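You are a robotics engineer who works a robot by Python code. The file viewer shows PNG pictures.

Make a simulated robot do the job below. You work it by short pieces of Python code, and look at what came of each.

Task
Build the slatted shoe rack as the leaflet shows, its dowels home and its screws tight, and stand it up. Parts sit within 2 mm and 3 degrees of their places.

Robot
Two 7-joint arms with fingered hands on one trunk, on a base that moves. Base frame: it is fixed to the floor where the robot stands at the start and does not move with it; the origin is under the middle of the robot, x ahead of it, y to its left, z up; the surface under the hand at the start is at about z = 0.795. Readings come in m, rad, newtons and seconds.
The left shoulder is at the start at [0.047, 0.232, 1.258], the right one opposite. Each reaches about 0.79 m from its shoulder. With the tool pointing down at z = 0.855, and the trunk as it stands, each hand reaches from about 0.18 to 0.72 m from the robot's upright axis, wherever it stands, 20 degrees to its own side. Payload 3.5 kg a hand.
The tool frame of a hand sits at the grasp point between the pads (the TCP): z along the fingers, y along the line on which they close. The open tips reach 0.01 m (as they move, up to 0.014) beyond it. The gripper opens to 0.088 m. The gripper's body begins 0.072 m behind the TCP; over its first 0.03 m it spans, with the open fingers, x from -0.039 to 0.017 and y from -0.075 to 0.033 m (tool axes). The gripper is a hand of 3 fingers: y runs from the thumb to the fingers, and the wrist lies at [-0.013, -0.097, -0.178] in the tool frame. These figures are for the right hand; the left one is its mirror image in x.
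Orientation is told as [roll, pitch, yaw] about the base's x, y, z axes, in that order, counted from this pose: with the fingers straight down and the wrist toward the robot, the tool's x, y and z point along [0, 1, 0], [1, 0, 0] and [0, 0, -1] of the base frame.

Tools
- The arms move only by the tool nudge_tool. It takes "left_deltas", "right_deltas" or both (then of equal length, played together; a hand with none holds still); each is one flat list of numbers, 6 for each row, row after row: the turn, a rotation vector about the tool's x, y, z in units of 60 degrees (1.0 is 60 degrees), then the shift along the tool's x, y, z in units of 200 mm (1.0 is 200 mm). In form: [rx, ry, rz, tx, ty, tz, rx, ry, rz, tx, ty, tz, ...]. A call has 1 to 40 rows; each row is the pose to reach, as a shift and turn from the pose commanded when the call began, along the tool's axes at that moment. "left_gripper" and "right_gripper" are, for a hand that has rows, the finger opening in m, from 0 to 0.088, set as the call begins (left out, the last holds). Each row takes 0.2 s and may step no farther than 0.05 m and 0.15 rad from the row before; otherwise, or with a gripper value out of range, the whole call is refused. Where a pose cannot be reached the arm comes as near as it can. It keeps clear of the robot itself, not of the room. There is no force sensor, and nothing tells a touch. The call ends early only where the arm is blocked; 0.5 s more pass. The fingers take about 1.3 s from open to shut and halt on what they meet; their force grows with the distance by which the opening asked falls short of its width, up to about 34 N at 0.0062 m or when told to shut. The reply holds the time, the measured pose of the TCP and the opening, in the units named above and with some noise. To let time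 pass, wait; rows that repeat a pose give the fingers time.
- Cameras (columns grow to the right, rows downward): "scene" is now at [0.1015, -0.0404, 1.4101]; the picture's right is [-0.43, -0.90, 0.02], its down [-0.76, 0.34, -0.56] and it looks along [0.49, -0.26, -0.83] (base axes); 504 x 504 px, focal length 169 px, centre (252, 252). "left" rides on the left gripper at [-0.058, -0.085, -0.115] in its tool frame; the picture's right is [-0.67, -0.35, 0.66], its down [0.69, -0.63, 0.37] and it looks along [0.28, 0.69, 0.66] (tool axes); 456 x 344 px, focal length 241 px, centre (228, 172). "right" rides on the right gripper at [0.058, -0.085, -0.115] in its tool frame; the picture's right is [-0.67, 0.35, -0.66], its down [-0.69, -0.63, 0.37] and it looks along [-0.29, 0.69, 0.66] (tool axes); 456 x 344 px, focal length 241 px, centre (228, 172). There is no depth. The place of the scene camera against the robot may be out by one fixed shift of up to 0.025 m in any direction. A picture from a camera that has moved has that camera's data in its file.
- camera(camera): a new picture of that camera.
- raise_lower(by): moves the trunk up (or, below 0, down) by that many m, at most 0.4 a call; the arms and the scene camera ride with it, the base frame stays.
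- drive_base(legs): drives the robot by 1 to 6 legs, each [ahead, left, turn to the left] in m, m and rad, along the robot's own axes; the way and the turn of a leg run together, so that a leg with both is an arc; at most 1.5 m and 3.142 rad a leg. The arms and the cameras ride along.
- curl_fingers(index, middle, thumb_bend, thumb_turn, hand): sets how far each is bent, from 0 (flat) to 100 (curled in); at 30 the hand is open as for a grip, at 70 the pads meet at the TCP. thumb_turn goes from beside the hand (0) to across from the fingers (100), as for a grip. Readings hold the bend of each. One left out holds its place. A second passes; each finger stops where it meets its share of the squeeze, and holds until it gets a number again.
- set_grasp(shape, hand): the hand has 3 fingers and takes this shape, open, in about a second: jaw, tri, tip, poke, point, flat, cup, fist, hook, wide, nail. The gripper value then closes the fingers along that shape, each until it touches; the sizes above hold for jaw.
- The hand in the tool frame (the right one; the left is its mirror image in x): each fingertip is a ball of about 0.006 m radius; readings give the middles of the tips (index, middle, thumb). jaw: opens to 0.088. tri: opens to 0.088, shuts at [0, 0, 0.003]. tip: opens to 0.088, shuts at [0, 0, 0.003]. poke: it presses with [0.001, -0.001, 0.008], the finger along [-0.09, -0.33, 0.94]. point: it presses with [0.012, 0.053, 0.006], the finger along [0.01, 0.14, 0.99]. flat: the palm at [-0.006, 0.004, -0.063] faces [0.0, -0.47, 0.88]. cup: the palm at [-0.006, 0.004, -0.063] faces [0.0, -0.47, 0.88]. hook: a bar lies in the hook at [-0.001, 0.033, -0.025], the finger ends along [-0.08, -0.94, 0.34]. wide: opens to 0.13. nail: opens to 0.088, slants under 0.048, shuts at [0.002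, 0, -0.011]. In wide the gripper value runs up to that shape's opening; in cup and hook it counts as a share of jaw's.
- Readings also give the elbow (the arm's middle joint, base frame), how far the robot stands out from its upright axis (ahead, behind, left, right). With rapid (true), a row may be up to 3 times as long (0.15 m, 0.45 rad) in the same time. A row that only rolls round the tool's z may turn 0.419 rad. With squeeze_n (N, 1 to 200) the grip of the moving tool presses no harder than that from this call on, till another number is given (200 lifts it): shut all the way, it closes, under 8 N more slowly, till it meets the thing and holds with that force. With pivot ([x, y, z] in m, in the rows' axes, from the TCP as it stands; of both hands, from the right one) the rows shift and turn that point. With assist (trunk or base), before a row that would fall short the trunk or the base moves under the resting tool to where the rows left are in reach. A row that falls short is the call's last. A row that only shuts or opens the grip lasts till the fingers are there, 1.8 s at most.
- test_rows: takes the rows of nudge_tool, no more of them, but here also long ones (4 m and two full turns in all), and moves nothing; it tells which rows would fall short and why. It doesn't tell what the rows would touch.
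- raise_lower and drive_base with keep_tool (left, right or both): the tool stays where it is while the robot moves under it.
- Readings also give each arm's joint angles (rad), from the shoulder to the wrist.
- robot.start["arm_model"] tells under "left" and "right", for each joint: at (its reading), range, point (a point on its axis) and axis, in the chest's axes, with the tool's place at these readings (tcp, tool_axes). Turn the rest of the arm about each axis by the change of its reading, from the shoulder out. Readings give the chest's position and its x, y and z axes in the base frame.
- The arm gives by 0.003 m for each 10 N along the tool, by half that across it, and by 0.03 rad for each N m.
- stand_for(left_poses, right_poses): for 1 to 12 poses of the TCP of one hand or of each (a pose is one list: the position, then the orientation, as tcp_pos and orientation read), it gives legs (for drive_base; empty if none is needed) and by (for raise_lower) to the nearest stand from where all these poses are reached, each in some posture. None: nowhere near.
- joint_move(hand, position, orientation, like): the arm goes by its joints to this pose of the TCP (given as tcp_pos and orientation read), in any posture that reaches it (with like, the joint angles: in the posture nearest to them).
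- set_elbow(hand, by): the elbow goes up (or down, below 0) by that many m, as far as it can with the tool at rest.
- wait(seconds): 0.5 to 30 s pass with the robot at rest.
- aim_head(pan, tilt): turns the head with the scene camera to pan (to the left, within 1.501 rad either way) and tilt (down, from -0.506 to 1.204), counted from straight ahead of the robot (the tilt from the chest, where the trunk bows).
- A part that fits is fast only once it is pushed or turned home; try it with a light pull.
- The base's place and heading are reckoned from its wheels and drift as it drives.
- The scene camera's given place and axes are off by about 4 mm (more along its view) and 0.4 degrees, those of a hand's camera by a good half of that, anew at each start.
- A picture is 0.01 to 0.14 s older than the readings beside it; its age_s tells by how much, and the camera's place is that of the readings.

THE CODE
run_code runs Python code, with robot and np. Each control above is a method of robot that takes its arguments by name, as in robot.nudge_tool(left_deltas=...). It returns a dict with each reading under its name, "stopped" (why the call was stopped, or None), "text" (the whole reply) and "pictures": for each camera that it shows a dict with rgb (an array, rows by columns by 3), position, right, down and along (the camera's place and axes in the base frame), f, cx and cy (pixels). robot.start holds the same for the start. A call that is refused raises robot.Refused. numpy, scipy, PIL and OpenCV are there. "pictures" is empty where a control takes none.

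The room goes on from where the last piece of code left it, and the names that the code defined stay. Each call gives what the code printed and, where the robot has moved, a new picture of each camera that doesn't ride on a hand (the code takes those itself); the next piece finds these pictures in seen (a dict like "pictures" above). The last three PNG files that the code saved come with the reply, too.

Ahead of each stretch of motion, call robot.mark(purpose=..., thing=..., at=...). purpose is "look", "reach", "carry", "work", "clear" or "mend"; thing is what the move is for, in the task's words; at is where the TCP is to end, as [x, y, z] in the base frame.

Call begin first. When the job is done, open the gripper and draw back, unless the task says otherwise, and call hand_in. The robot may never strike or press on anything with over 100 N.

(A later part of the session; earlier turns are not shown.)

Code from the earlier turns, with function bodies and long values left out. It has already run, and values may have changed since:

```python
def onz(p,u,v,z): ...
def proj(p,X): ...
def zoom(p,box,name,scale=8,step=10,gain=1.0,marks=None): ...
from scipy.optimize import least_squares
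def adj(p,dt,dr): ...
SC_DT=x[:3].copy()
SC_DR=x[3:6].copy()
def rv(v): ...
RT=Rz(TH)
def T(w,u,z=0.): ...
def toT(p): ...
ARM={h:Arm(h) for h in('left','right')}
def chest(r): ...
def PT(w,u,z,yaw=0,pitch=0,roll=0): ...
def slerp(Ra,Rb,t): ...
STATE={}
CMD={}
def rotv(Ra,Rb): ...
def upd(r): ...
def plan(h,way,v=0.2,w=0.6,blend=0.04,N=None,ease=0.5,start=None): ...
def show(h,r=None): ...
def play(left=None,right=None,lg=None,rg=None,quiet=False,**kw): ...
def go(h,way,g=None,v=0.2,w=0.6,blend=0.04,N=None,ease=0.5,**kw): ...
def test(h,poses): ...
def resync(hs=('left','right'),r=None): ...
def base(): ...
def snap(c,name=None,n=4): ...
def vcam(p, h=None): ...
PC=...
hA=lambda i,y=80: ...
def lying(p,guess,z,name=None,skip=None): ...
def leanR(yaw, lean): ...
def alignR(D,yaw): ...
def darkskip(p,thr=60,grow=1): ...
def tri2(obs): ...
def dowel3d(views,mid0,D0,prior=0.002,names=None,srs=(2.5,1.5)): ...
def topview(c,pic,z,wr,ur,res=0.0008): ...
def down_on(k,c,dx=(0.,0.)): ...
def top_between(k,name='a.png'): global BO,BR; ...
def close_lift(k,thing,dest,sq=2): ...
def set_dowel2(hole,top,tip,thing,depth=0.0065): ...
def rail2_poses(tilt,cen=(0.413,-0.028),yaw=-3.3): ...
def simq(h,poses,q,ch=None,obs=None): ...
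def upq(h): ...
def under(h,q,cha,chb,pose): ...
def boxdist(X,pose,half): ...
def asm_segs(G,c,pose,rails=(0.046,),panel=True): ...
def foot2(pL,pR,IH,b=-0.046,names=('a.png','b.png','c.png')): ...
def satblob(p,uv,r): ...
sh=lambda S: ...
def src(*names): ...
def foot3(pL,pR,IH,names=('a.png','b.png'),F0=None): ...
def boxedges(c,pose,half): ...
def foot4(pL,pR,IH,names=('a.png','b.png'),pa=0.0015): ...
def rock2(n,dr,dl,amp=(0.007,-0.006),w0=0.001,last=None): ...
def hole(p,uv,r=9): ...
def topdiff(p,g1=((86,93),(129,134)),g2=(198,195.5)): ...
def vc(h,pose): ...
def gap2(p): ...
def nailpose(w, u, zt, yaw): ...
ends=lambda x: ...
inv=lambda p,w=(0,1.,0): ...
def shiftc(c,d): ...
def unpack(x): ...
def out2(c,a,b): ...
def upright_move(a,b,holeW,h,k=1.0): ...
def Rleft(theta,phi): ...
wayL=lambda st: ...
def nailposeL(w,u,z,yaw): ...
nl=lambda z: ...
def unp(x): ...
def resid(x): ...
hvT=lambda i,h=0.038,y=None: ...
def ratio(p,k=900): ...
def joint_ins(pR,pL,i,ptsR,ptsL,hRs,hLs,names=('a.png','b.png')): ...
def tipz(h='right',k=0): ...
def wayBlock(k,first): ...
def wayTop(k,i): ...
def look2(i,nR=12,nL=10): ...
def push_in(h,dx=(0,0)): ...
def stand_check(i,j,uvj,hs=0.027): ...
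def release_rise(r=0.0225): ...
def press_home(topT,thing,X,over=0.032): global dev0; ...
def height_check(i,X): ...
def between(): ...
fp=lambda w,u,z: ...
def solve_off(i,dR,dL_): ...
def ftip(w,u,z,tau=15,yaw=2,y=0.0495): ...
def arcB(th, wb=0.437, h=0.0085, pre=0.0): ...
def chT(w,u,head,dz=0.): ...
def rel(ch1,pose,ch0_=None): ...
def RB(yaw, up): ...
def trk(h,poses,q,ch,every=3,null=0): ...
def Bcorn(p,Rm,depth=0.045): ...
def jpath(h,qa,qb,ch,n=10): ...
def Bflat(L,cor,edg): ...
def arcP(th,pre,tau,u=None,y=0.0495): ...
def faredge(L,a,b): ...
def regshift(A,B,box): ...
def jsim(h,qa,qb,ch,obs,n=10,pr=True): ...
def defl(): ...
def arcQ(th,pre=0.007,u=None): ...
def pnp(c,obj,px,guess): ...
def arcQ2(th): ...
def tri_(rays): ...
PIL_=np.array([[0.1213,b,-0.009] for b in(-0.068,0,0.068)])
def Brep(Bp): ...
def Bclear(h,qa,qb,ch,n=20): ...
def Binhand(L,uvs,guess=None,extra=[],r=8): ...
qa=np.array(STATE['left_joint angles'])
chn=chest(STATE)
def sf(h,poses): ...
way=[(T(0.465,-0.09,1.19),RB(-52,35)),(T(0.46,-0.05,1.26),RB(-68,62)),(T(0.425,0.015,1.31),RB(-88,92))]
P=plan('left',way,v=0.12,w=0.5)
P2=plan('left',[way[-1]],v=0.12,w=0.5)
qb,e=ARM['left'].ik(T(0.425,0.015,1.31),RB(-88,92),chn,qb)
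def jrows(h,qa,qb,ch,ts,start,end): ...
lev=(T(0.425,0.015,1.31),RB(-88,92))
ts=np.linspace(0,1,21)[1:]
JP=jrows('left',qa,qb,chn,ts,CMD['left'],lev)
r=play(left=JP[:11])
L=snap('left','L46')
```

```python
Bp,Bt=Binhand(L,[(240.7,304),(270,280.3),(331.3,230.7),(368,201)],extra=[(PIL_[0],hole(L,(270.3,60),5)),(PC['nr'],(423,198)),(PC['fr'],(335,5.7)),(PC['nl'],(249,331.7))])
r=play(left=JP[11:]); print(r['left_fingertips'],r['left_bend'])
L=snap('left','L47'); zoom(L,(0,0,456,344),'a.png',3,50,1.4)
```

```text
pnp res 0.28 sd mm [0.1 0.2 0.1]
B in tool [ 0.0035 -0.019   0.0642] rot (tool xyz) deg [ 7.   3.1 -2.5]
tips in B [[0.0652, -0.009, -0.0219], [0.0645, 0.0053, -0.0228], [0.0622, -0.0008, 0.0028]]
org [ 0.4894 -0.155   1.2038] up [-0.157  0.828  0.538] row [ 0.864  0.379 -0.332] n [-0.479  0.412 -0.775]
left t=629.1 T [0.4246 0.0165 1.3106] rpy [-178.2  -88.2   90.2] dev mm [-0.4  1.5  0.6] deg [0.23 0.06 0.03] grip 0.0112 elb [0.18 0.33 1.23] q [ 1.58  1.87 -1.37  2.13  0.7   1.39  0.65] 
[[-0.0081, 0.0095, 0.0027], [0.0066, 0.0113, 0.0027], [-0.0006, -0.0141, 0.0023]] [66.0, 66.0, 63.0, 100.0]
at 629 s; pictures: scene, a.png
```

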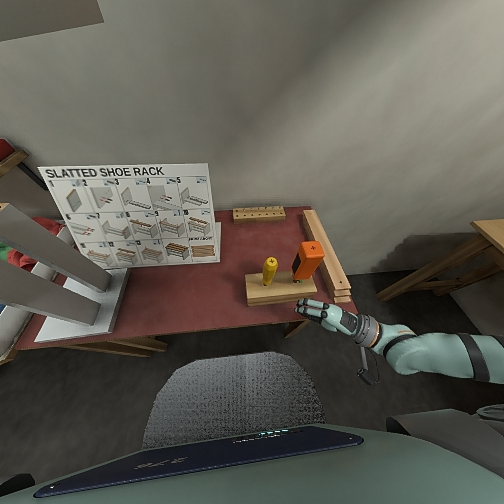

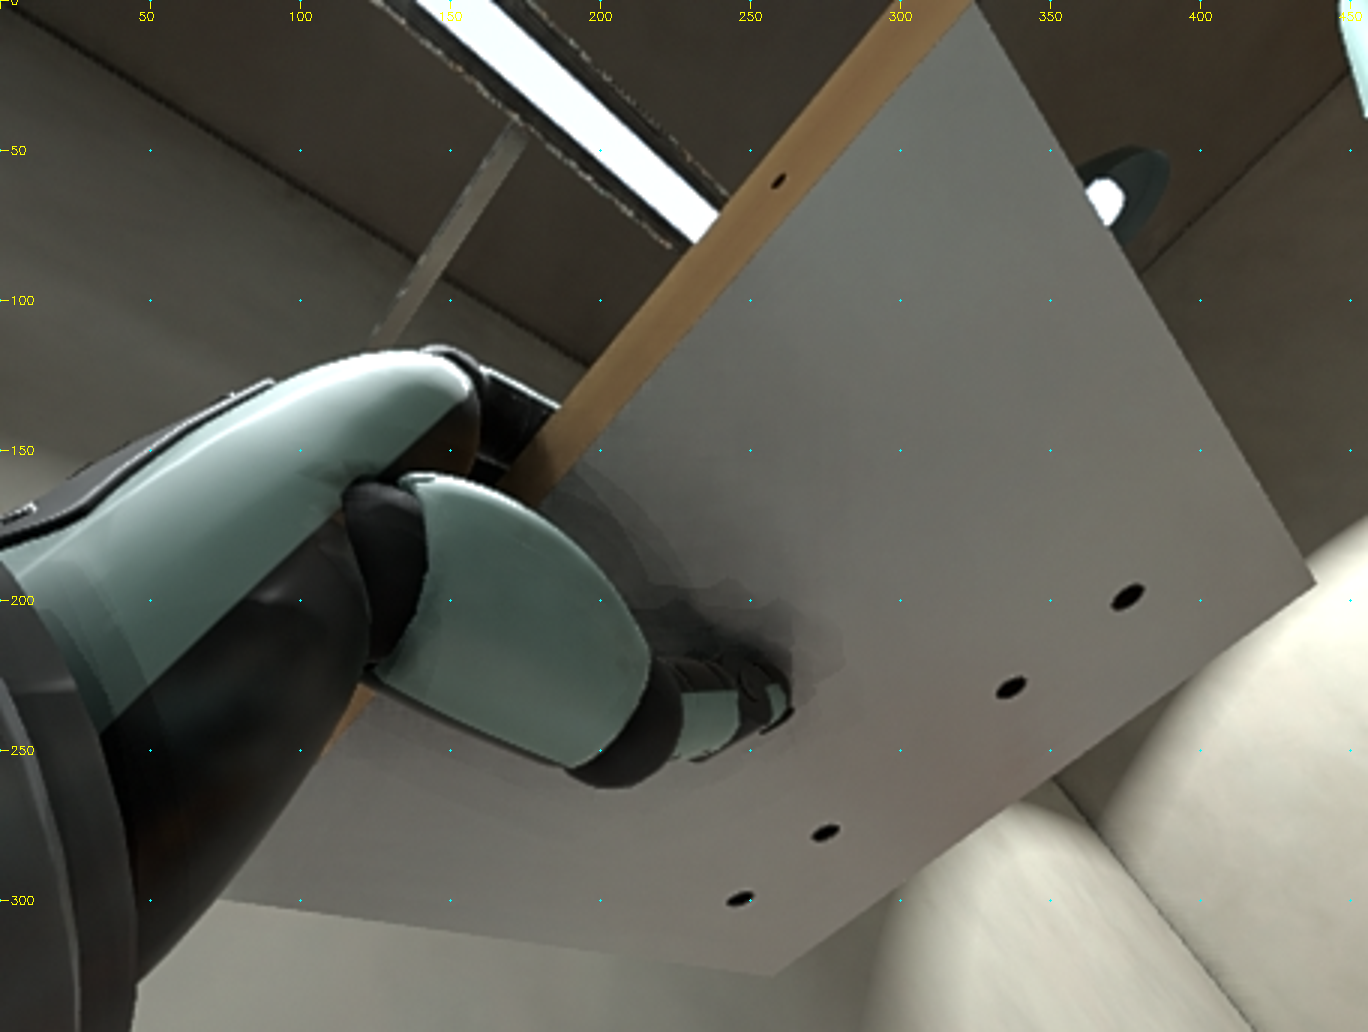

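```python
Bp,Bt=Binhand(L,[(246.7,299.7),(275,277.3),(337,229.3),(376,199)],extra=[(PIL_[0],hole(L,(259.5,60.3),5)),(PC['nr'],(439,194.7)),(PC['nl'],(258,325.3))])
r=upd(robot.drive_base(legs=[[0.0,0.25,0.0]])); print(r['stopped']); resync(); base()
r=upd(robot.aim_head(pan=0.25,tilt=0.7)); show('left'); show('right'); print(r['left_fingertips'])
L=snap('left','L48'); zoom(L,(0,0,456,344),'a.png',3,50,1.4)
S=snap('scene','S17',4); zoom(S,(100,100,400,400),'b.png',3,50,1.1)
```

```text
pnp res 0.52 sd mm [0.1 0.3 0.2]
B in tool [-0.0006 -0.0203  0.064 ] rot (tool xyz) deg [ 8.2 -1.   0.2]
tips in B [[0.0648, -0.0085, -0.0208], [0.0653, 0.0062, -0.0225], [0.0619, -0.0011, 0.0027]]
org [ 0.4262 -0.0481  1.2923] up [-0.017  0.994  0.112] row [1.    0.017 0.002] n [ 0.     0.112 -0.994]
None
base T [0.0519 0.0581] head -0.53 chest [0.0738 0.0598 1.1351] [ 0.942 -0.298 -0.157] out [0.433, 0.265, 0.597, 0.605] trunk [-0.213, 0.242]
left t=632.6 T [0.4268 0.2633 1.3092] rpy [-174.3  -88.    86. ] dev mm [-0.3 -1.2  0.1] deg [ 0.23 -0.01  0.06] grip 0.0112 elb [0.18 0.58 1.23] q [ 1.58  1.87 -1.38  2.13  0.71  1.39  0.65] 
right t=632.6 T [ 0.3209 -0.112   0.8741] rpy [  0.1 -50.1  54.5] dev mm [-0.2 -0.7 -1.7] deg [ 0.2  -0.01  0.02] grip 0.0134 elb [ 0.13 -0.48  1.1 ] q [ 0.12  1.57 -1.09  2.44  0.88  0.74 -0.61] 
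[[-0.0081, 0.0095, 0.0027], [0.0066, 0.0113, 0.0027], [-0.0006, -0.0141, 0.0023]]
at 633 s; pictures: scene, a.png, b.png
```

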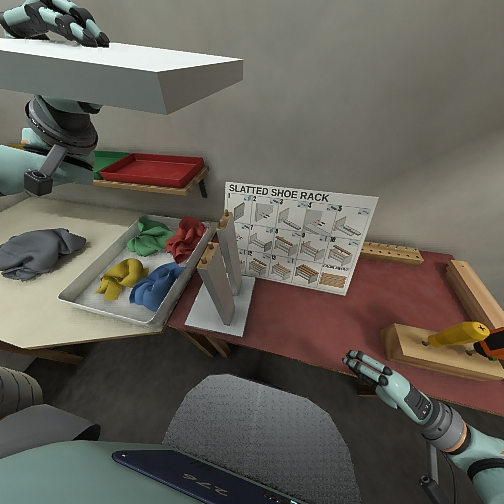

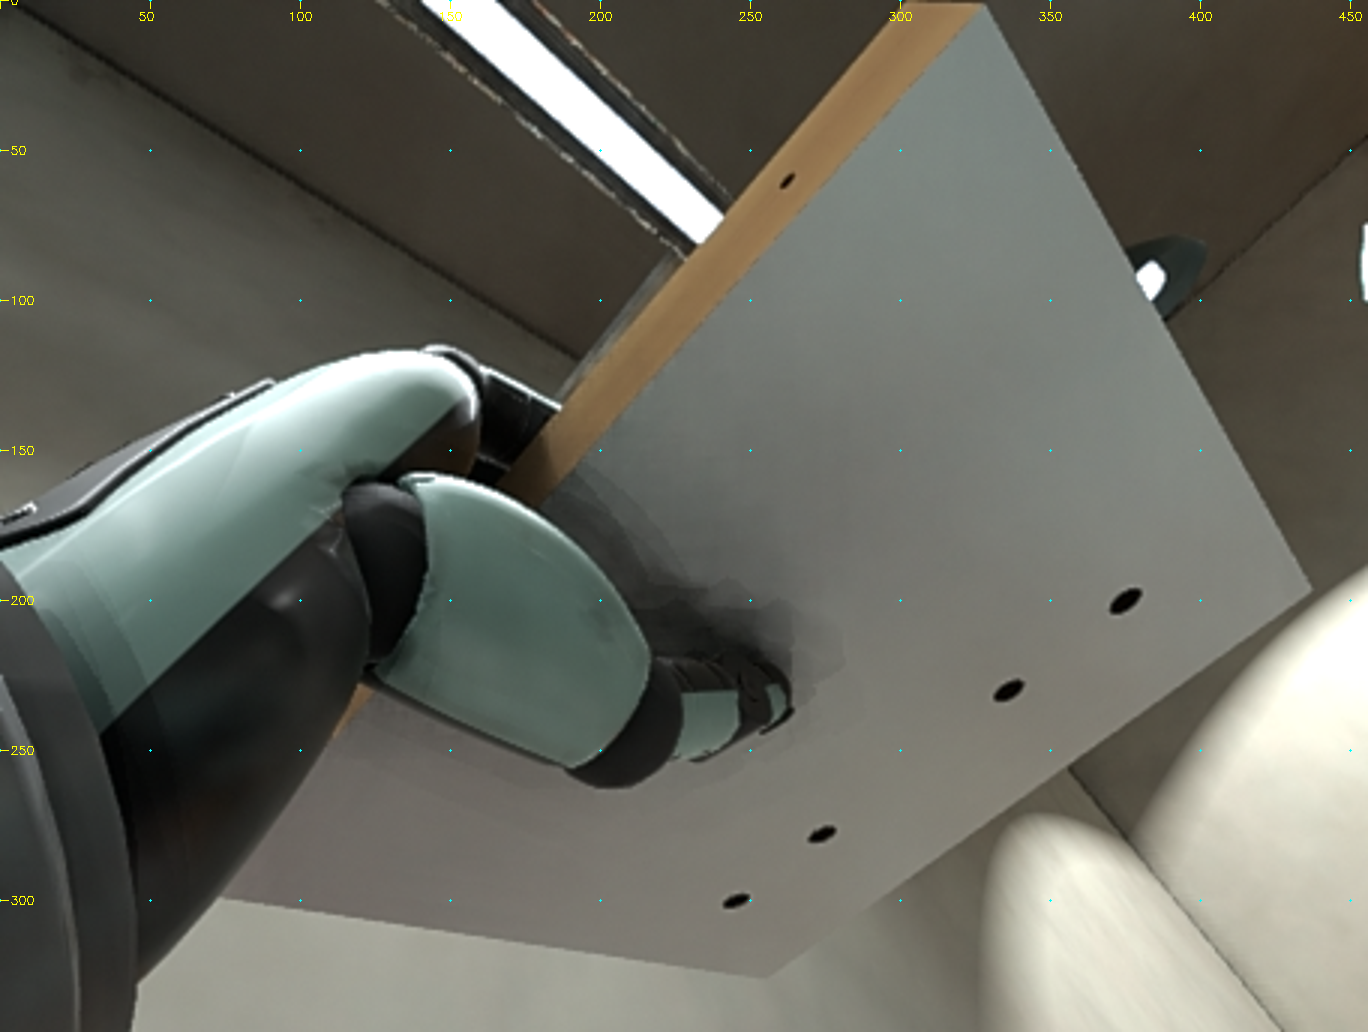

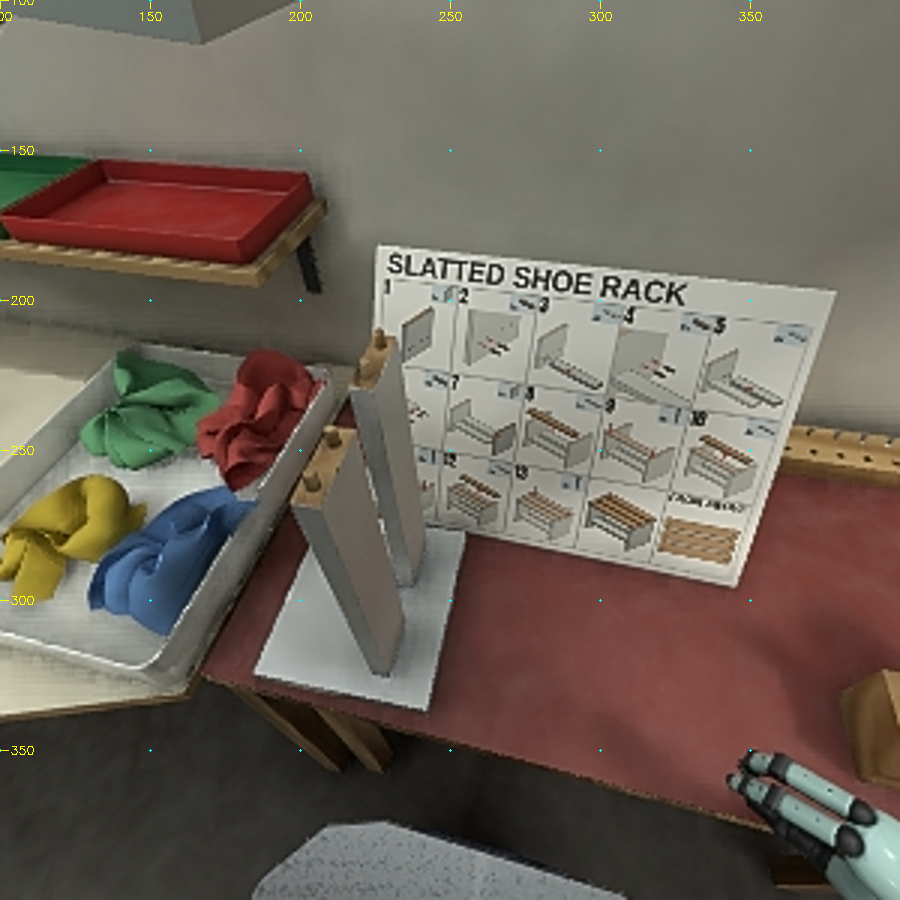

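```python
Bp,Bt=Binhand(L,[(245.3,300.3),(274,278),(336.3,230),(375.3,200.3)],extra=[(PIL_[0],hole(L,(262.3,60),5)),(PC['nr'],(437.3,196.7)),(PC['nl'],(256,326))])
Sa=adj(S,SC_DT,SC_DR); zoom(S,(185,195,265,345),'b.png',7,10,1.2)
for uv in [(203.5,259.5),(210.7,244.7),(222.7,220),(226.5,211.5)]: print(toT(onz(Sa,*uv,1.1045)).round(4))
for nm,uv in [('A near-left',(184.7,324.5)),('A near-right',(242.5,336.5)),('A far-right',(255,277.3))]: print(nm,toT(onz(Sa,*uv,0.8135)).round(4))
print('leaflet foot',toT(onz(Sa,345,295.5,0.7955)).round(4),toT(onz(Sa,258,277.5,0.7955)).round(4))
qR=np.array(STATE['right_joint angles']); qL=np.array(STATE['left_joint angles']); chn=chest(STATE)
for wp in [(T(0.44,0.04,1.02),RB(65,45)),(T(0.46,0.05,1.04),RB(70,35)),(T(0.42,0.05,1.04),RB(60,40))]:
    cc=vc('right',wp); print('cam',toT(cc['position']).round(3),[proj(cc,T(w,0.19,1.10)).round(0).tolist() for w in(0.3605,0.3925,0.4525,0.4845)])
    q=trk('right',plan('right',[(T(0.40,-0.04,0.93),RB(60,48)),wp],v=0.2),qR,chn,3,0.05)
    q=trk('right',plan('right',[(T(0.45,0.08,1.15),RB(65,20)),PT(0.42,0.19,1.15,65)],v=0.2,start=wp),q,chn,3,0.05)
```

```text
pnp res 0.58 sd mm [0.1 0.3 0.2]
B in tool [ 0.0003 -0.0203  0.0639] rot (tool xyz) deg [ 8.1 -0.2  0.2]
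tips in B [[0.0647, -0.0085, -0.021], [0.065, 0.0062, -0.0227], [0.0618, -0.0011, 0.0025]]
org [0.4288 0.1987 1.2912] up [-0.025  0.994  0.105] row [ 1.     0.026 -0.   ] n [-0.003  0.105 -0.994]
[0.3564 0.1864 1.1045]
[0.3885 0.1876 1.1045]
[0.4547 0.1902 1.1045]
[0.4821 0.192  1.1045]
A near-left [0.324  0.3095 0.8135]
A near-right [0.3303 0.1394 0.8135]
A far-right [0.5206 0.1476 0.8135]
leaflet foot [ 0.5255 -0.1476  0.7955] [0.5331 0.1399 0.7955]
cam [ 0.325 -0.064  1.042] [[158.0, 17.0], [181.0, 49.0], [215.0, 95.0], [229.0, 115.0]]
   0 [ 0.326 -0.107  0.879] e0.000 [ 0.13  1.56 -1.06  2.44  0.91  0.7  -0.59] m0.07 elb [ 0.13 -0.48  1.1 ] wr [ 0.22 -0.28  0.92]
   3 [ 0.388 -0.049  0.924] e0.000 [ 0.34  1.39 -0.86  2.47  1.54  0.25 -0.75] m0.04 elb [ 0.17 -0.47  1.06] wr [ 0.3  -0.23  0.97]
   6 [0.431 0.021 0.999] e0.000 [ 1.24  1.34 -1.41  2.49  2.38  0.42 -1.26] m0.02 elb [ 0.3  -0.43  1.14] wr [ 0.36 -0.16  1.05]
   8 [0.44 0.04 1.02] e0.000 [ 1.49  1.3  -1.56  2.46  2.41  0.46 -1.19] m0.05 elb [ 0.32 -0.41  1.17] wr [ 0.37 -0.14  1.08]
   0 [0.441 0.042 1.027] e0.000 [ 1.61  1.3  -1.64  2.47  2.44  0.47 -1.16] m0.04 elb [ 0.33 -0.4   1.19] wr [ 0.37 -0.14  1.09]
   3 [0.447 0.071 1.119] e0.000 [ 2.63  1.11 -2.2   2.32  2.77  0.16 -0.63] m0.09 elb [ 0.28 -0.31  1.38] wr [ 0.39 -0.08  1.24]
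   6 [0.428 0.159 1.15 ] e0.000 [ 2.74  0.75 -1.98  1.94  2.5  -0.45  0.33] m0.23 elb [ 0.29 -0.2   1.42] wr [0.39 0.05 1.32]
   8 [0.42 0.19 1.15] e0.000 [ 2.54  0.67 -1.69  1.8   2.33 -0.8   0.66] m0.43 elb [ 0.33 -0.18  1.39] wr [0.39 0.1  1.33]
cam [ 0.357 -0.058  1.087] [[148.0, 6.0], [176.0, 39.0], [218.0, 89.0], [235.0, 110.0]]
   0 [ 0.326 -0.107  0.879] e0.000 [ 0.13  1.56 -1.06  2.44  0.9   0.7  -0.59] m0.07 elb [ 0.13 -0.48  1.1 ] wr [ 0.22 -0.28  0.92]
   3 [ 0.386 -0.052  0.921] e0.000 [ 0.33  1.4  -0.87  2.47  1.49  0.27 -0.71] m0.04 elb [ 0.17 -0.47  1.06] wr [ 0.3  -0.23  0.97]
   6 [0.436 0.014 0.996] e0.000 [ 1.42  1.38 -1.54  2.46  2.47  0.32 -1.22] m0.05 elb [ 0.3  -0.42  1.17] wr [ 0.37 -0.16  1.07]
   9 [0.46 0.05 1.04] e0.000 [ 1.93  1.25 -1.83  2.34  2.5   0.23 -0.9 ] m0.18 elb [ 0.33 -0.37  1.25] wr [ 0.41 -0.12  1.13]
   0 [0.459 0.052 1.048] e0.000 [ 2.04  1.24 -1.91  2.34  2.47  0.24 -0.82] m0.18 elb [ 0.33 -0.37  1.27] wr [ 0.41 -0.12  1.14]
   3 [0.448 0.088 1.141] e0.000 [ 2.75  1.01 -2.2   2.2   2.61 -0.06 -0.21] m0.22 elb [ 0.27 -0.28  1.41] wr [ 0.4  -0.05  1.28]
   6 [0.422 0.182 1.15 ] e0.000 [ 2.61  0.69 -1.79  1.84  2.39 -0.68  0.56] m0.35 elb [ 0.31 -0.18  1.4 ] wr [0.39 0.09 1.33]
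   7 [0.42 0.19 1.15] e0.000 [ 2.52  0.67 -1.67  1.8   2.31 -0.82  0.68] m0.45 elb [ 0.33 -0.18  1.38] wr [0.39 0.1  1.33]
cam [ 0.298 -0.042  1.075] [[159.0, 33.0], [183.0, 64.0], [217.0, 106.0], [231.0, 124.0]]
   0 [ 0.326 -0.107  0.879] e0.000 [ 0.13  1.56 -1.06  2.44  0.91  0.7  -0.59] m0.07 elb [ 0.13 -0.48  1.1 ] wr [ 0.22 -0.28  0.92]
   3 [ 0.391 -0.045  0.928] e0.000 [ 0.37  1.38 -0.87  2.48  1.69  0.24 -0.87] m0.03 elb [ 0.18 -0.47  1.06] wr [ 0.3  -0.22  0.98]
   6 [0.416 0.03  1.015] e0.067 [ 1.42  1.35 -1.5   2.49  2.67  0.62 -1.54] m0.02 elb [ 0.31 -0.42  1.17] wr [ 0.36 -0.15  1.08]
   8 [0.42 0.05 1.04] e0.060 [ 1.74  1.28 -1.68  2.49  2.75  0.69 -1.45] m0.02 elb [ 0.33 -0.39  1.22] wr [ 0.37 -0.12  1.11]
   0 [0.422 0.052 1.046] e0.054 [ 1.86  1.28 -1.76  2.49  2.76  0.68 -1.39] m0.02 elb [ 0.33 -0.38  1.24] wr [ 0.37 -0.12  1.13]
   3 [0.444 0.077 1.129] e0.000 [ 2.73  1.06 -2.25  2.3   2.75  0.11 -0.49] m0.11 elb [ 0.27 -0.29  1.4 ] wr [ 0.38 -0.07  1.25]
   6 [0.427 0.164 1.15 ] e0.000 [ 2.71  0.74 -1.94  1.92  2.46 -0.5   0.39] m0.26 elb [ 0.29 -0.19  1.41] wr [0.39 0.06 1.32]
   8 [0.42 0.19 1.15] e0.000 [ 2.52  0.67 -1.66  1.8   2.3  -0.82  0.68] m0.45 elb [ 0.33 -0.18  1.38] wr [0.39 0.1  1.33]
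at 633 s; pictures: b.png
```

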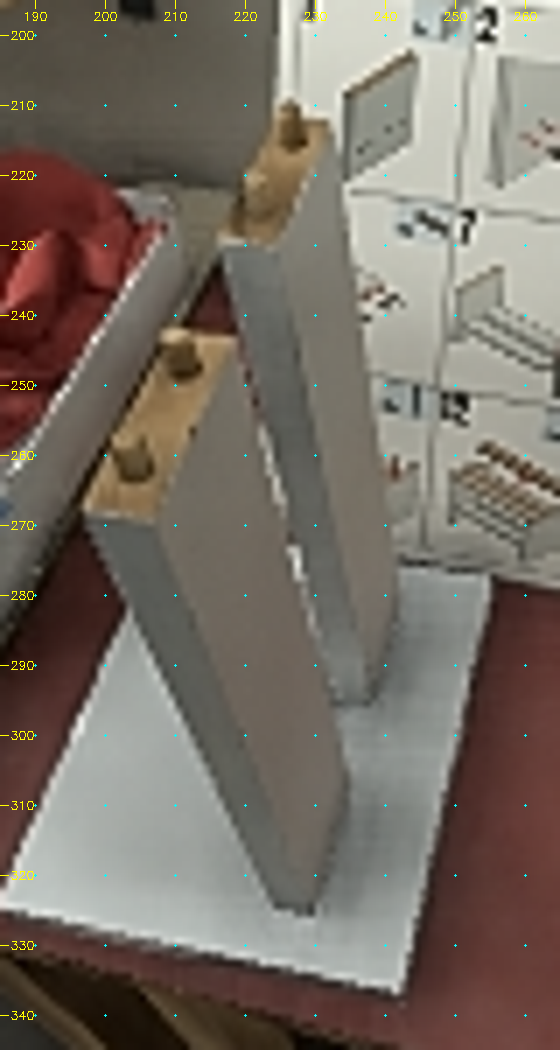

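```python
def Bpose(w,u,z,yaw=2.5,tilt=0.,roll=0.):
    a=np.radians(yaw); M=RT@np.c_[[-np.sin(a),np.cos(a),0],[np.cos(a),np.sin(a),0],[0,0,-1]]
    return (T(w,u,z),M@rv([np.radians(roll),np.radians(tilt),0]))
def tool4(Bw,Bt): Rm=Bw[1]@Bt[1].T; return (Bw[0]-Rm@Bt[0],Rm)
t1=tool4(Bpose(0.4215,0.189,1.13),Bt); print(toT(t1[0]))
wp=(T(0.46,0.04,1.03),RB(68,40))
PL=plan('left',[t1],v=0.09); PR=plan('right',[(T(0.41,-0.04,0.93),RB(61,47)),wp],N=len(PL))
q=trk('left',PL,qL,chn,4,0); test('left',PL); test('right',PR)
r=play(left=PL,right=PR)
L=snap('left','L49'); zoom(L,(0,0,456,344),'a.png',3,50,1.4)
R_=snap('right','R61'); zoom(R_,(0,0,456,344),'b.png',3,50,1.4)
```

```text
[0.41819914 0.25502518 1.14113427]
   0 [0.427 0.264 1.306] e0.000 [ 1.57  1.85 -1.38  2.13  0.71  1.4   0.63] m0.39 elb [0.19 0.58 1.23] wr [0.43 0.44 1.2 ]
   4 [0.424 0.261 1.243] e0.000 [ 1.44  1.8  -1.46  2.18  0.61  1.55  0.38] m0.34 elb [0.2  0.58 1.22] wr [0.43 0.43 1.13]
   8 [0.42  0.257 1.172] e0.000 [ 1.29  1.68 -1.53  2.16  0.47  1.71  0.12] m0.35 elb [0.23 0.58 1.19] wr [0.42 0.42 1.05]
   11 [0.418 0.255 1.141] e0.000 [ 1.22  1.62 -1.55  2.13  0.4   1.77  0.03] m0.38 elb [0.24 0.58 1.17] wr [0.42 0.42 1.02]
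every row is in reach
left fingertips at the last pose, as now bent (base frame): [[0.466, 0.122, 1.152], [0.481, 0.118, 1.153], [0.472, 0.118, 1.128]]
every row is in reach
right fingertips at the last pose, as now bent (base frame): [[0.452, -0.083, 1.035], [0.464, -0.093, 1.035], [0.446, -0.104, 1.02]]
left t=635.4 T [0.4181 0.255  1.1424] rpy [-179.   -82.    91.9] dev mm [-0.1 -0.   1.3] deg [ 0.09 -0.1   0.2 ] grip 0.0112 elb [0.24 0.58 1.18] q [ 1.2   1.63 -1.53  2.14  0.39  1.78  0.02] 
right t=635.4 T [0.4599 0.0399 1.0298] rpy [  0.2 -40.5  67.8] dev mm [-0.1 -0.1 -0.2] deg [ 0.48 -0.01 -0.03] grip 0.0134 elb [ 0.33 -0.4   1.2 ] q [ 1.64  1.3  -1.61  2.38  2.54  0.29 -1.11]
at 635 s; pictures: scene, a.png, b.png
```

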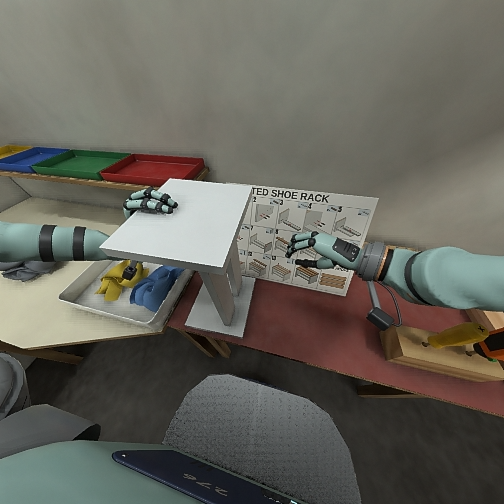

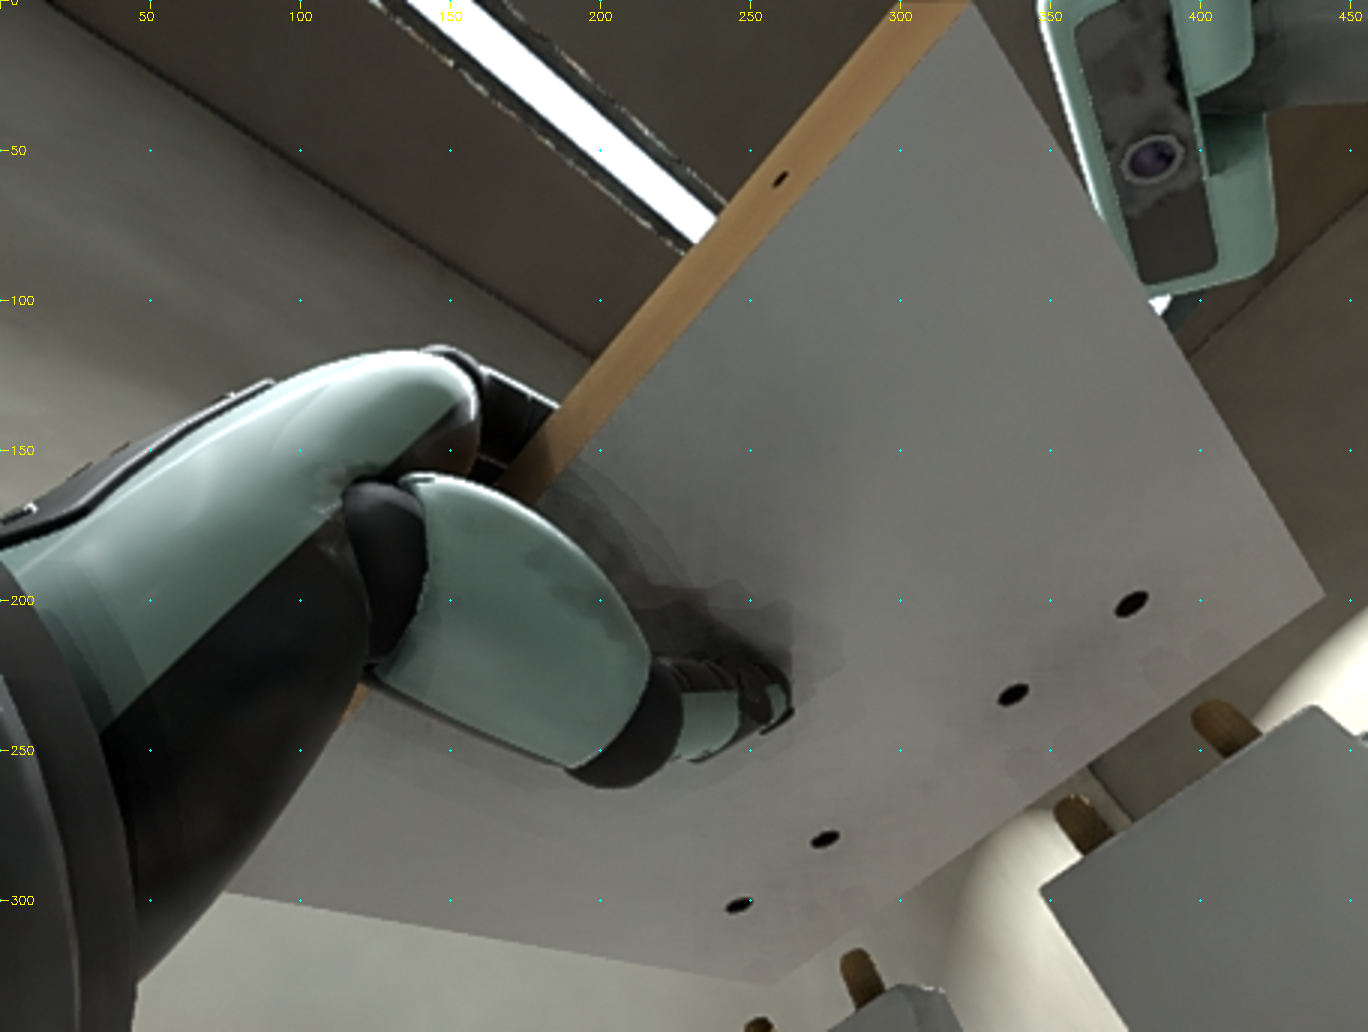

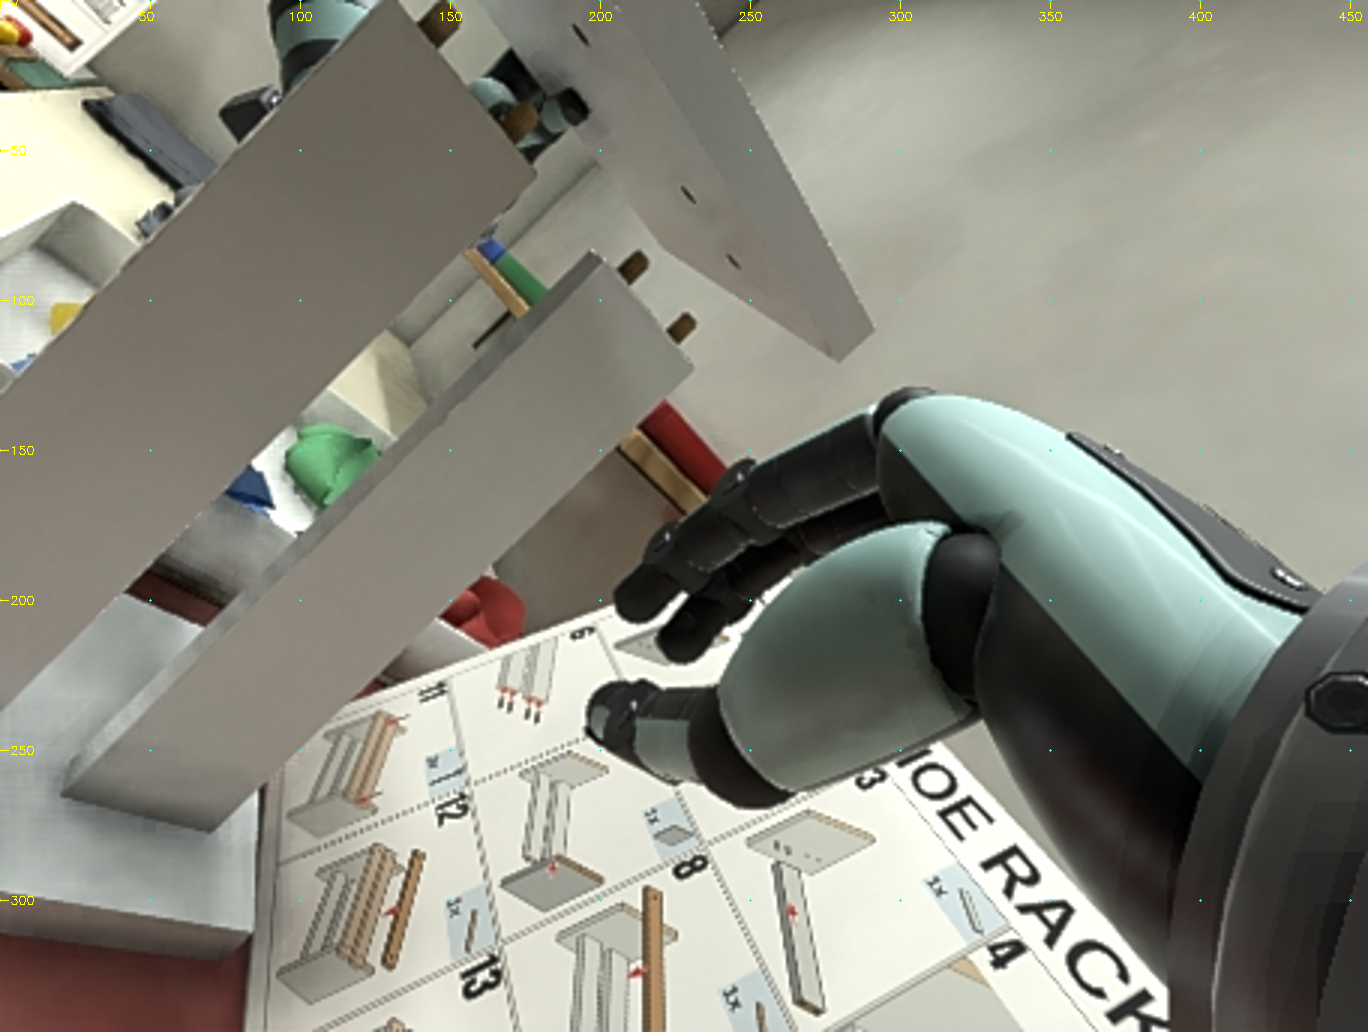

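```python
zoom(L,(230,180,456,344),'a.png',6,10,1.6); zoom(R_,(120,0,300,130),'b.png',8,10,1.5)
```

```text
at 635 s; pictures: a.png, b.png
```

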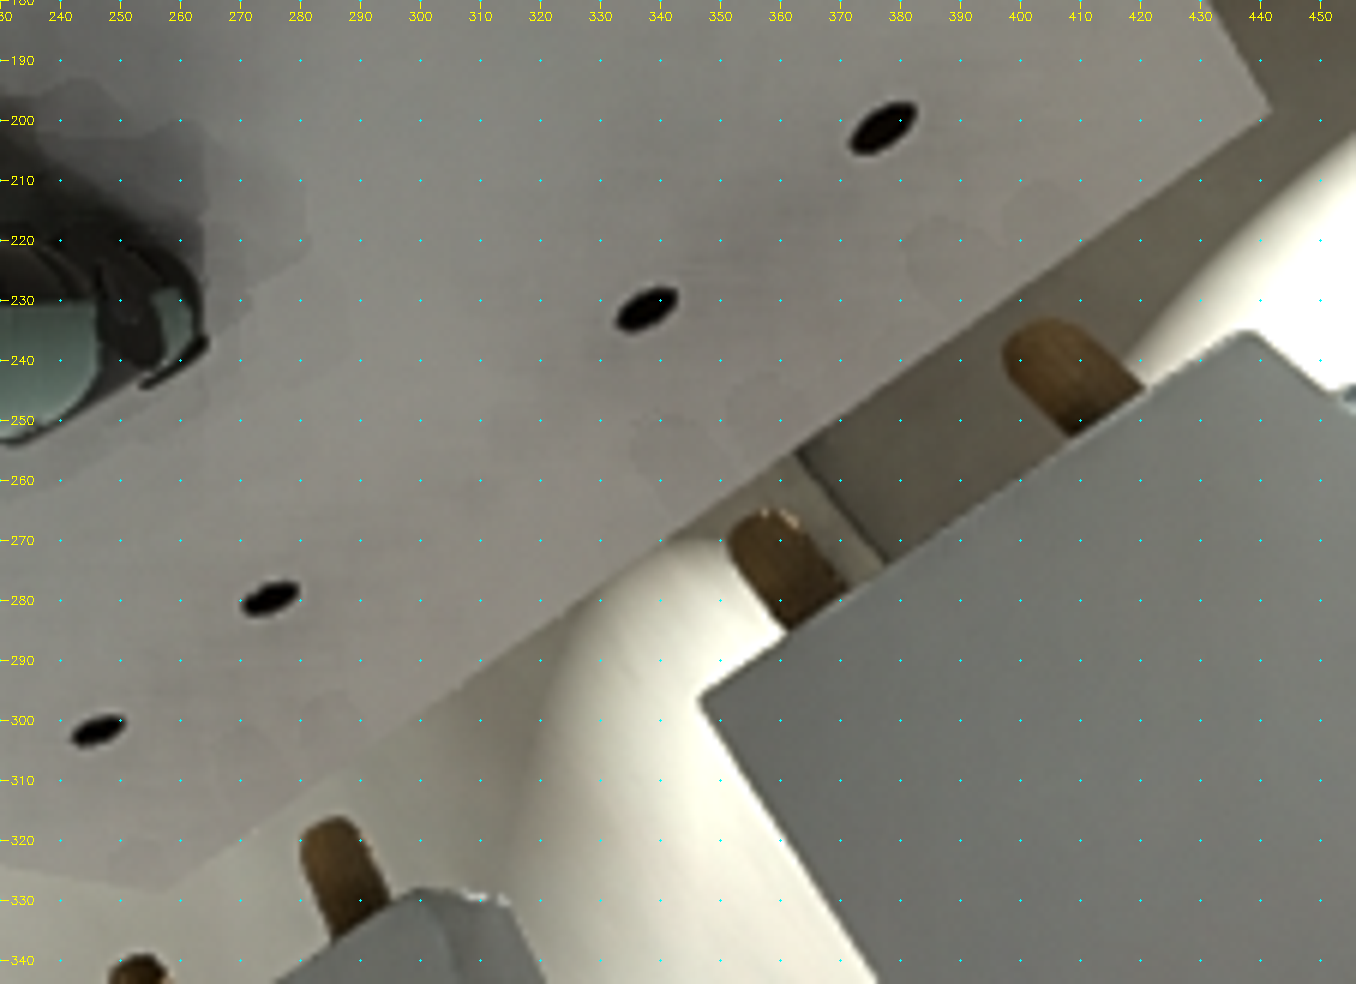

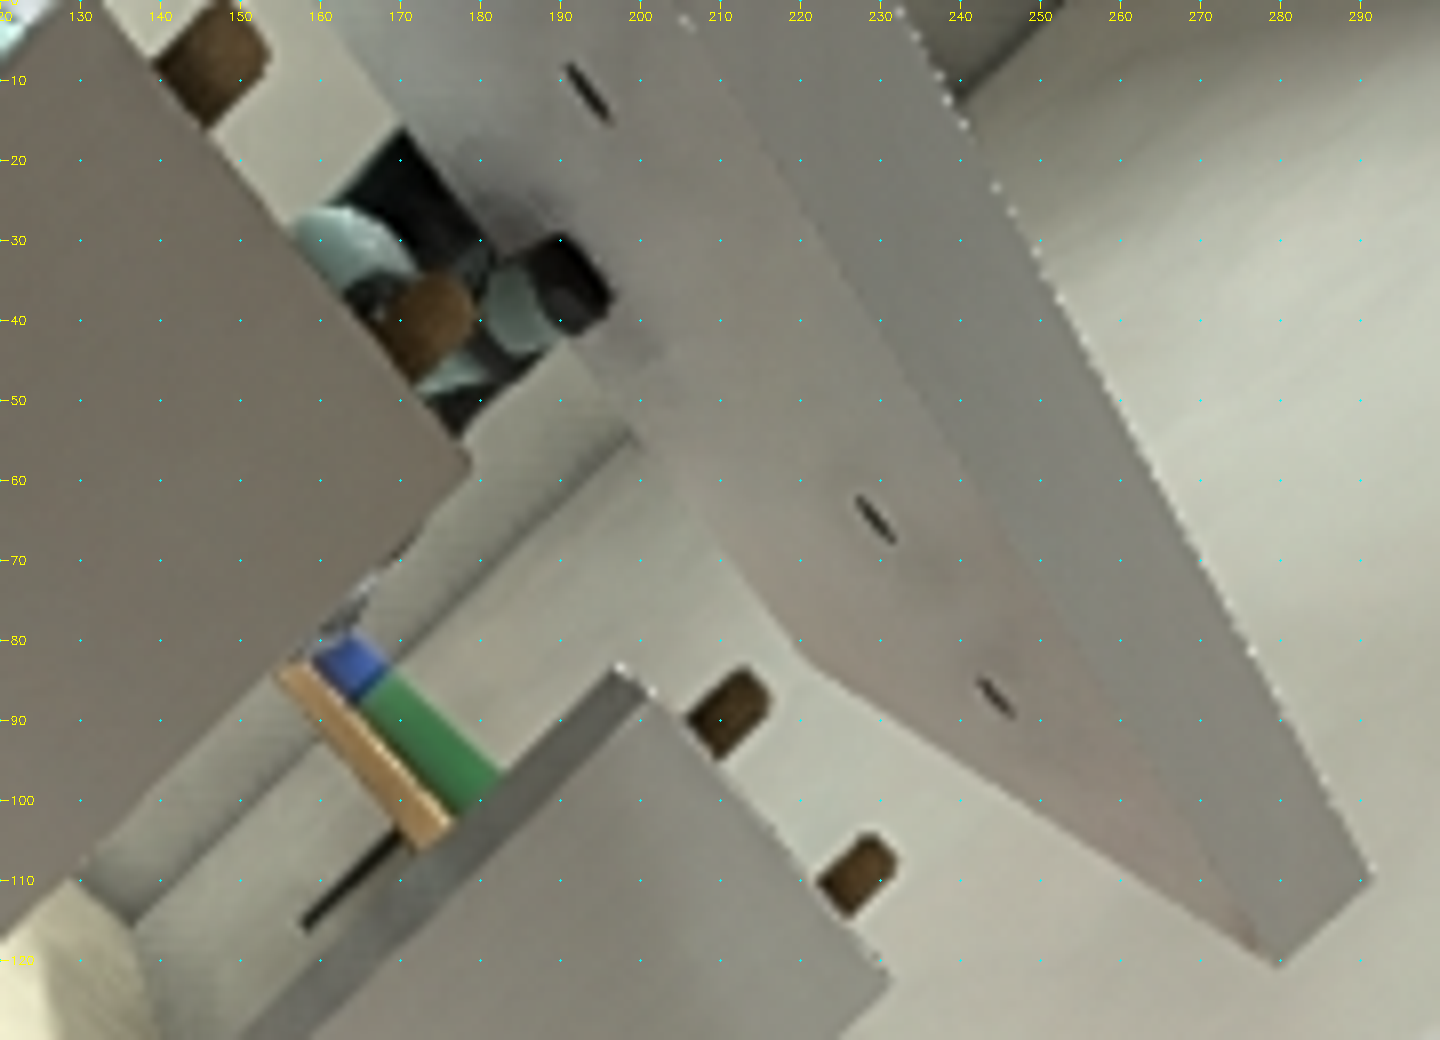

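```python
DB=np.array([-0.062,-0.030,0.030,0.062])   # near..far, B-frame y
def Dtop(i): return np.array([0,DB[i],-0.0125])   # tower frame = B's frame when home (z down)
def RC(b,side): return np.array([0.009*side,b,0.])  # rail top corner; side +1 = left
def jointB(cL,cR,BL,BR,TL_,TR_,B0,T0):
    def unp(x):
        Bw=(B0[0]+x[:3],rv(x[3:6])@B0[1]); Tw=(T0[0]+x[6:9],rv(x[9:12])@T0[1]); return Bw,Tw,adj(cR,x[12:15],x[15:18])
    def f(x):
        Bw,Tw,c2=unp(x); out=[]
        for c_,F,Pq in((cL,BL,Bw),(c2,BR,Bw),(cL,TL_,Tw),(c2,TR_,Tw)):
            for X,uv,s in F: out+=list((proj(c_,Pq[0]+Pq[1]@X)-np.array(uv))/s)
        return np.r_[out,x[9:11]/0.006,x[12:15]/0.004,x[15:18]/0.008]
    s=least_squares(f,np.zeros(18),x_scale=np.r_[[.001]*3,[.01]*3,[.001]*3,[.01]*3,[.001]*3,[.01]*3]); Bw,Tw,c2=unp(s.x)
    print('res',s.fun.round(1).tolist())
    print('tower',toT(Tw[0]).round(4),'row',toT(Tw[1][:,1]).round(4),'n',toT(Tw[1][:,2]).round(4)); Brep(Bw)
    for i in range(4): print(' hole',i,'minus dowel top (w,u,z) mm',(toT(Bw[0]+Bw[1]@np.array([0,DB[i],0])-Tw[0]-Tw[1]@Dtop(i))*1e3).round(1))
    print('right cam shift',toT(s.x[12:15]).round(4),np.degrees(s.x[15:18]).round(2))
    return Bw,Tw,c2
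cL=vcam(L); cR=vcam(R_)
def Hh(i): return np.array([0,DB[i],0.])
BL=[(Hh(i),hole(L,uv,8),0.2) for i,uv in enumerate([(377,201.3),(337.7,231.5),(275,279.7),(246.3,301.7)])]+[(PIL_[0],hole(L,(260.3,59.5),5),0.4),(PC['nr'],(442,198.5),0.5),(PC['nl'],(257.5,328.3),1.0),(PC['fr'],(323.5,0.5),1.0)]
BR=[(Hh(1),(193.3,11.6),0.3),(Hh(2),(229.3,64.8),0.3),(Hh(3),(244.3,87.2),0.3),(PC['nl'],(279.7,121),0.5),(PC['nl']-[0,0,0.018],(291.7,110),0.5),(PC['fl'],(221,82.3),1.0)]
TL_=[(Dtop(0),(401.3,236.7),0.7),(Dtop(1),(355.3,267.7),0.7),(Dtop(2),(284.4,317.7),0.6),(Dtop(3),(252.7,340.3),0.7),(RC(-0.075,1),(437.8,234.5),0.7),(RC(-0.017,1),(346.0,296.2),0.6),(RC(0.017,1),(299.5,327.7),0.8)]
TR_=[(Dtop(1),(177.7,35.7),0.7),(Dtop(2),(214.8,85.2),0.4),(Dtop(3),(230.8,105.6),0.4),(RC(-0.017,-1),(179.2,57.7),0.5),(RC(0.017,-1),(201.2,87.2),0.6),(RC(0.017,1),(196.8,82.7),0.6),(RC(0.075,-1),(231.5,122.5),0.5)]
Bw,Tw,c2=jointB(cL,cR,BL,BR,TL_,TR_,Bpose(0.4215,0.189,1.13),Bpose(0.4215,0.189,1.092))
```

```text
res [-0.4, 0.9, 0.2, 0.3, 0.4, -0.5, 0.2, -0.3, -0.6, -0.1, -0.4, -0.1, -0.6, 0.6, 0.5, -0.3, 0.1, -0.7, -0.2, 0.0, -0.1, -0.1, -0.7, 0.4, 0.1, -0.3, -0.0, 0.8, -0.3, -1.1, 0.6, 0.1, 0.2, 0.3, -0.4, 0.3, 1.0, -0.6, -1.4, 0.9, 1.2, -1.2, -0.6, 0.6, -0.2, -0.3, -0.7, 0.2, 1.0, 2.0, 1.2, -1.9, -0.6, -0.9, 1.0, 0.9, 0.3, 0.1, 0.3, 0.3, 0.2, -0.4, 0.2, 0.3]
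tower [0.4264 0.19   1.0919] row [ 0.9993  0.0371 -0.0011] n [-0.0011  0.0013 -1.    ]
org [0.4213 0.1892 1.1297] up [-0.041  0.999  0.028] row [0.999 0.041 0.004] n [ 0.003  0.028 -1.   ]
 hole 0 minus dowel top (w,u,z) mm [-5.1 -1.  25. ]
 hole 1 minus dowel top (w,u,z) mm [-5.1 -0.9 25.2]
 hole 2 minus dowel top (w,u,z) mm [-5.1 -0.6 25.5]
 hole 3 minus dowel top (w,u,z) mm [-5.1 -0.5 25.6]
right cam shift [0.0007 0.0015 0.0007] [-0.18  0.07  0.13]
at 635 s; pictures: none, as the robot has not moved
```

```python
def moveB(Bw,target):
    M=target[1]@Bw[1].T; c0=CMD['left']; return (target[0]+M@(c0[0]-Bw[0]),M@c0[1])
yawT=np.degrees(np.arctan2(*toT(Tw[1][:,1])[[1,0]])); print(yawT)
tT=toT(Tw[0])
t2=moveB(Bw,Bpose(tT[0],tT[1],tT[2]+0.0125+0.004,yawT))
r=go('left',[t2],v=0.04); print(r['left_fingertips'])
L=snap('left','L50'); R_=snap('right','R62')
zoom(L,(230,180,456,344),'a.png',6,10,1.6); zoom(R_,(120,0,300,150),'b.png',7,10,1.5)
```

```text
2.1278922512977867
left t=636.9 T [0.4225 0.2563 1.1174] rpy [-177.   -80.7   89.8] dev mm [-1.   0.3 -0.6] deg [0.37 0.02 0.36] grip 0.0112 elb [0.25 0.57 1.16] q [ 1.14  1.56 -1.53  2.08  0.34  1.83 -0.03] 
[[-0.0081, 0.0095, 0.0027], [0.0066, 0.0113, 0.0027], [-0.0006, -0.0141, 0.0023]]
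at 637 s; pictures: scene, a.png, b.png
```

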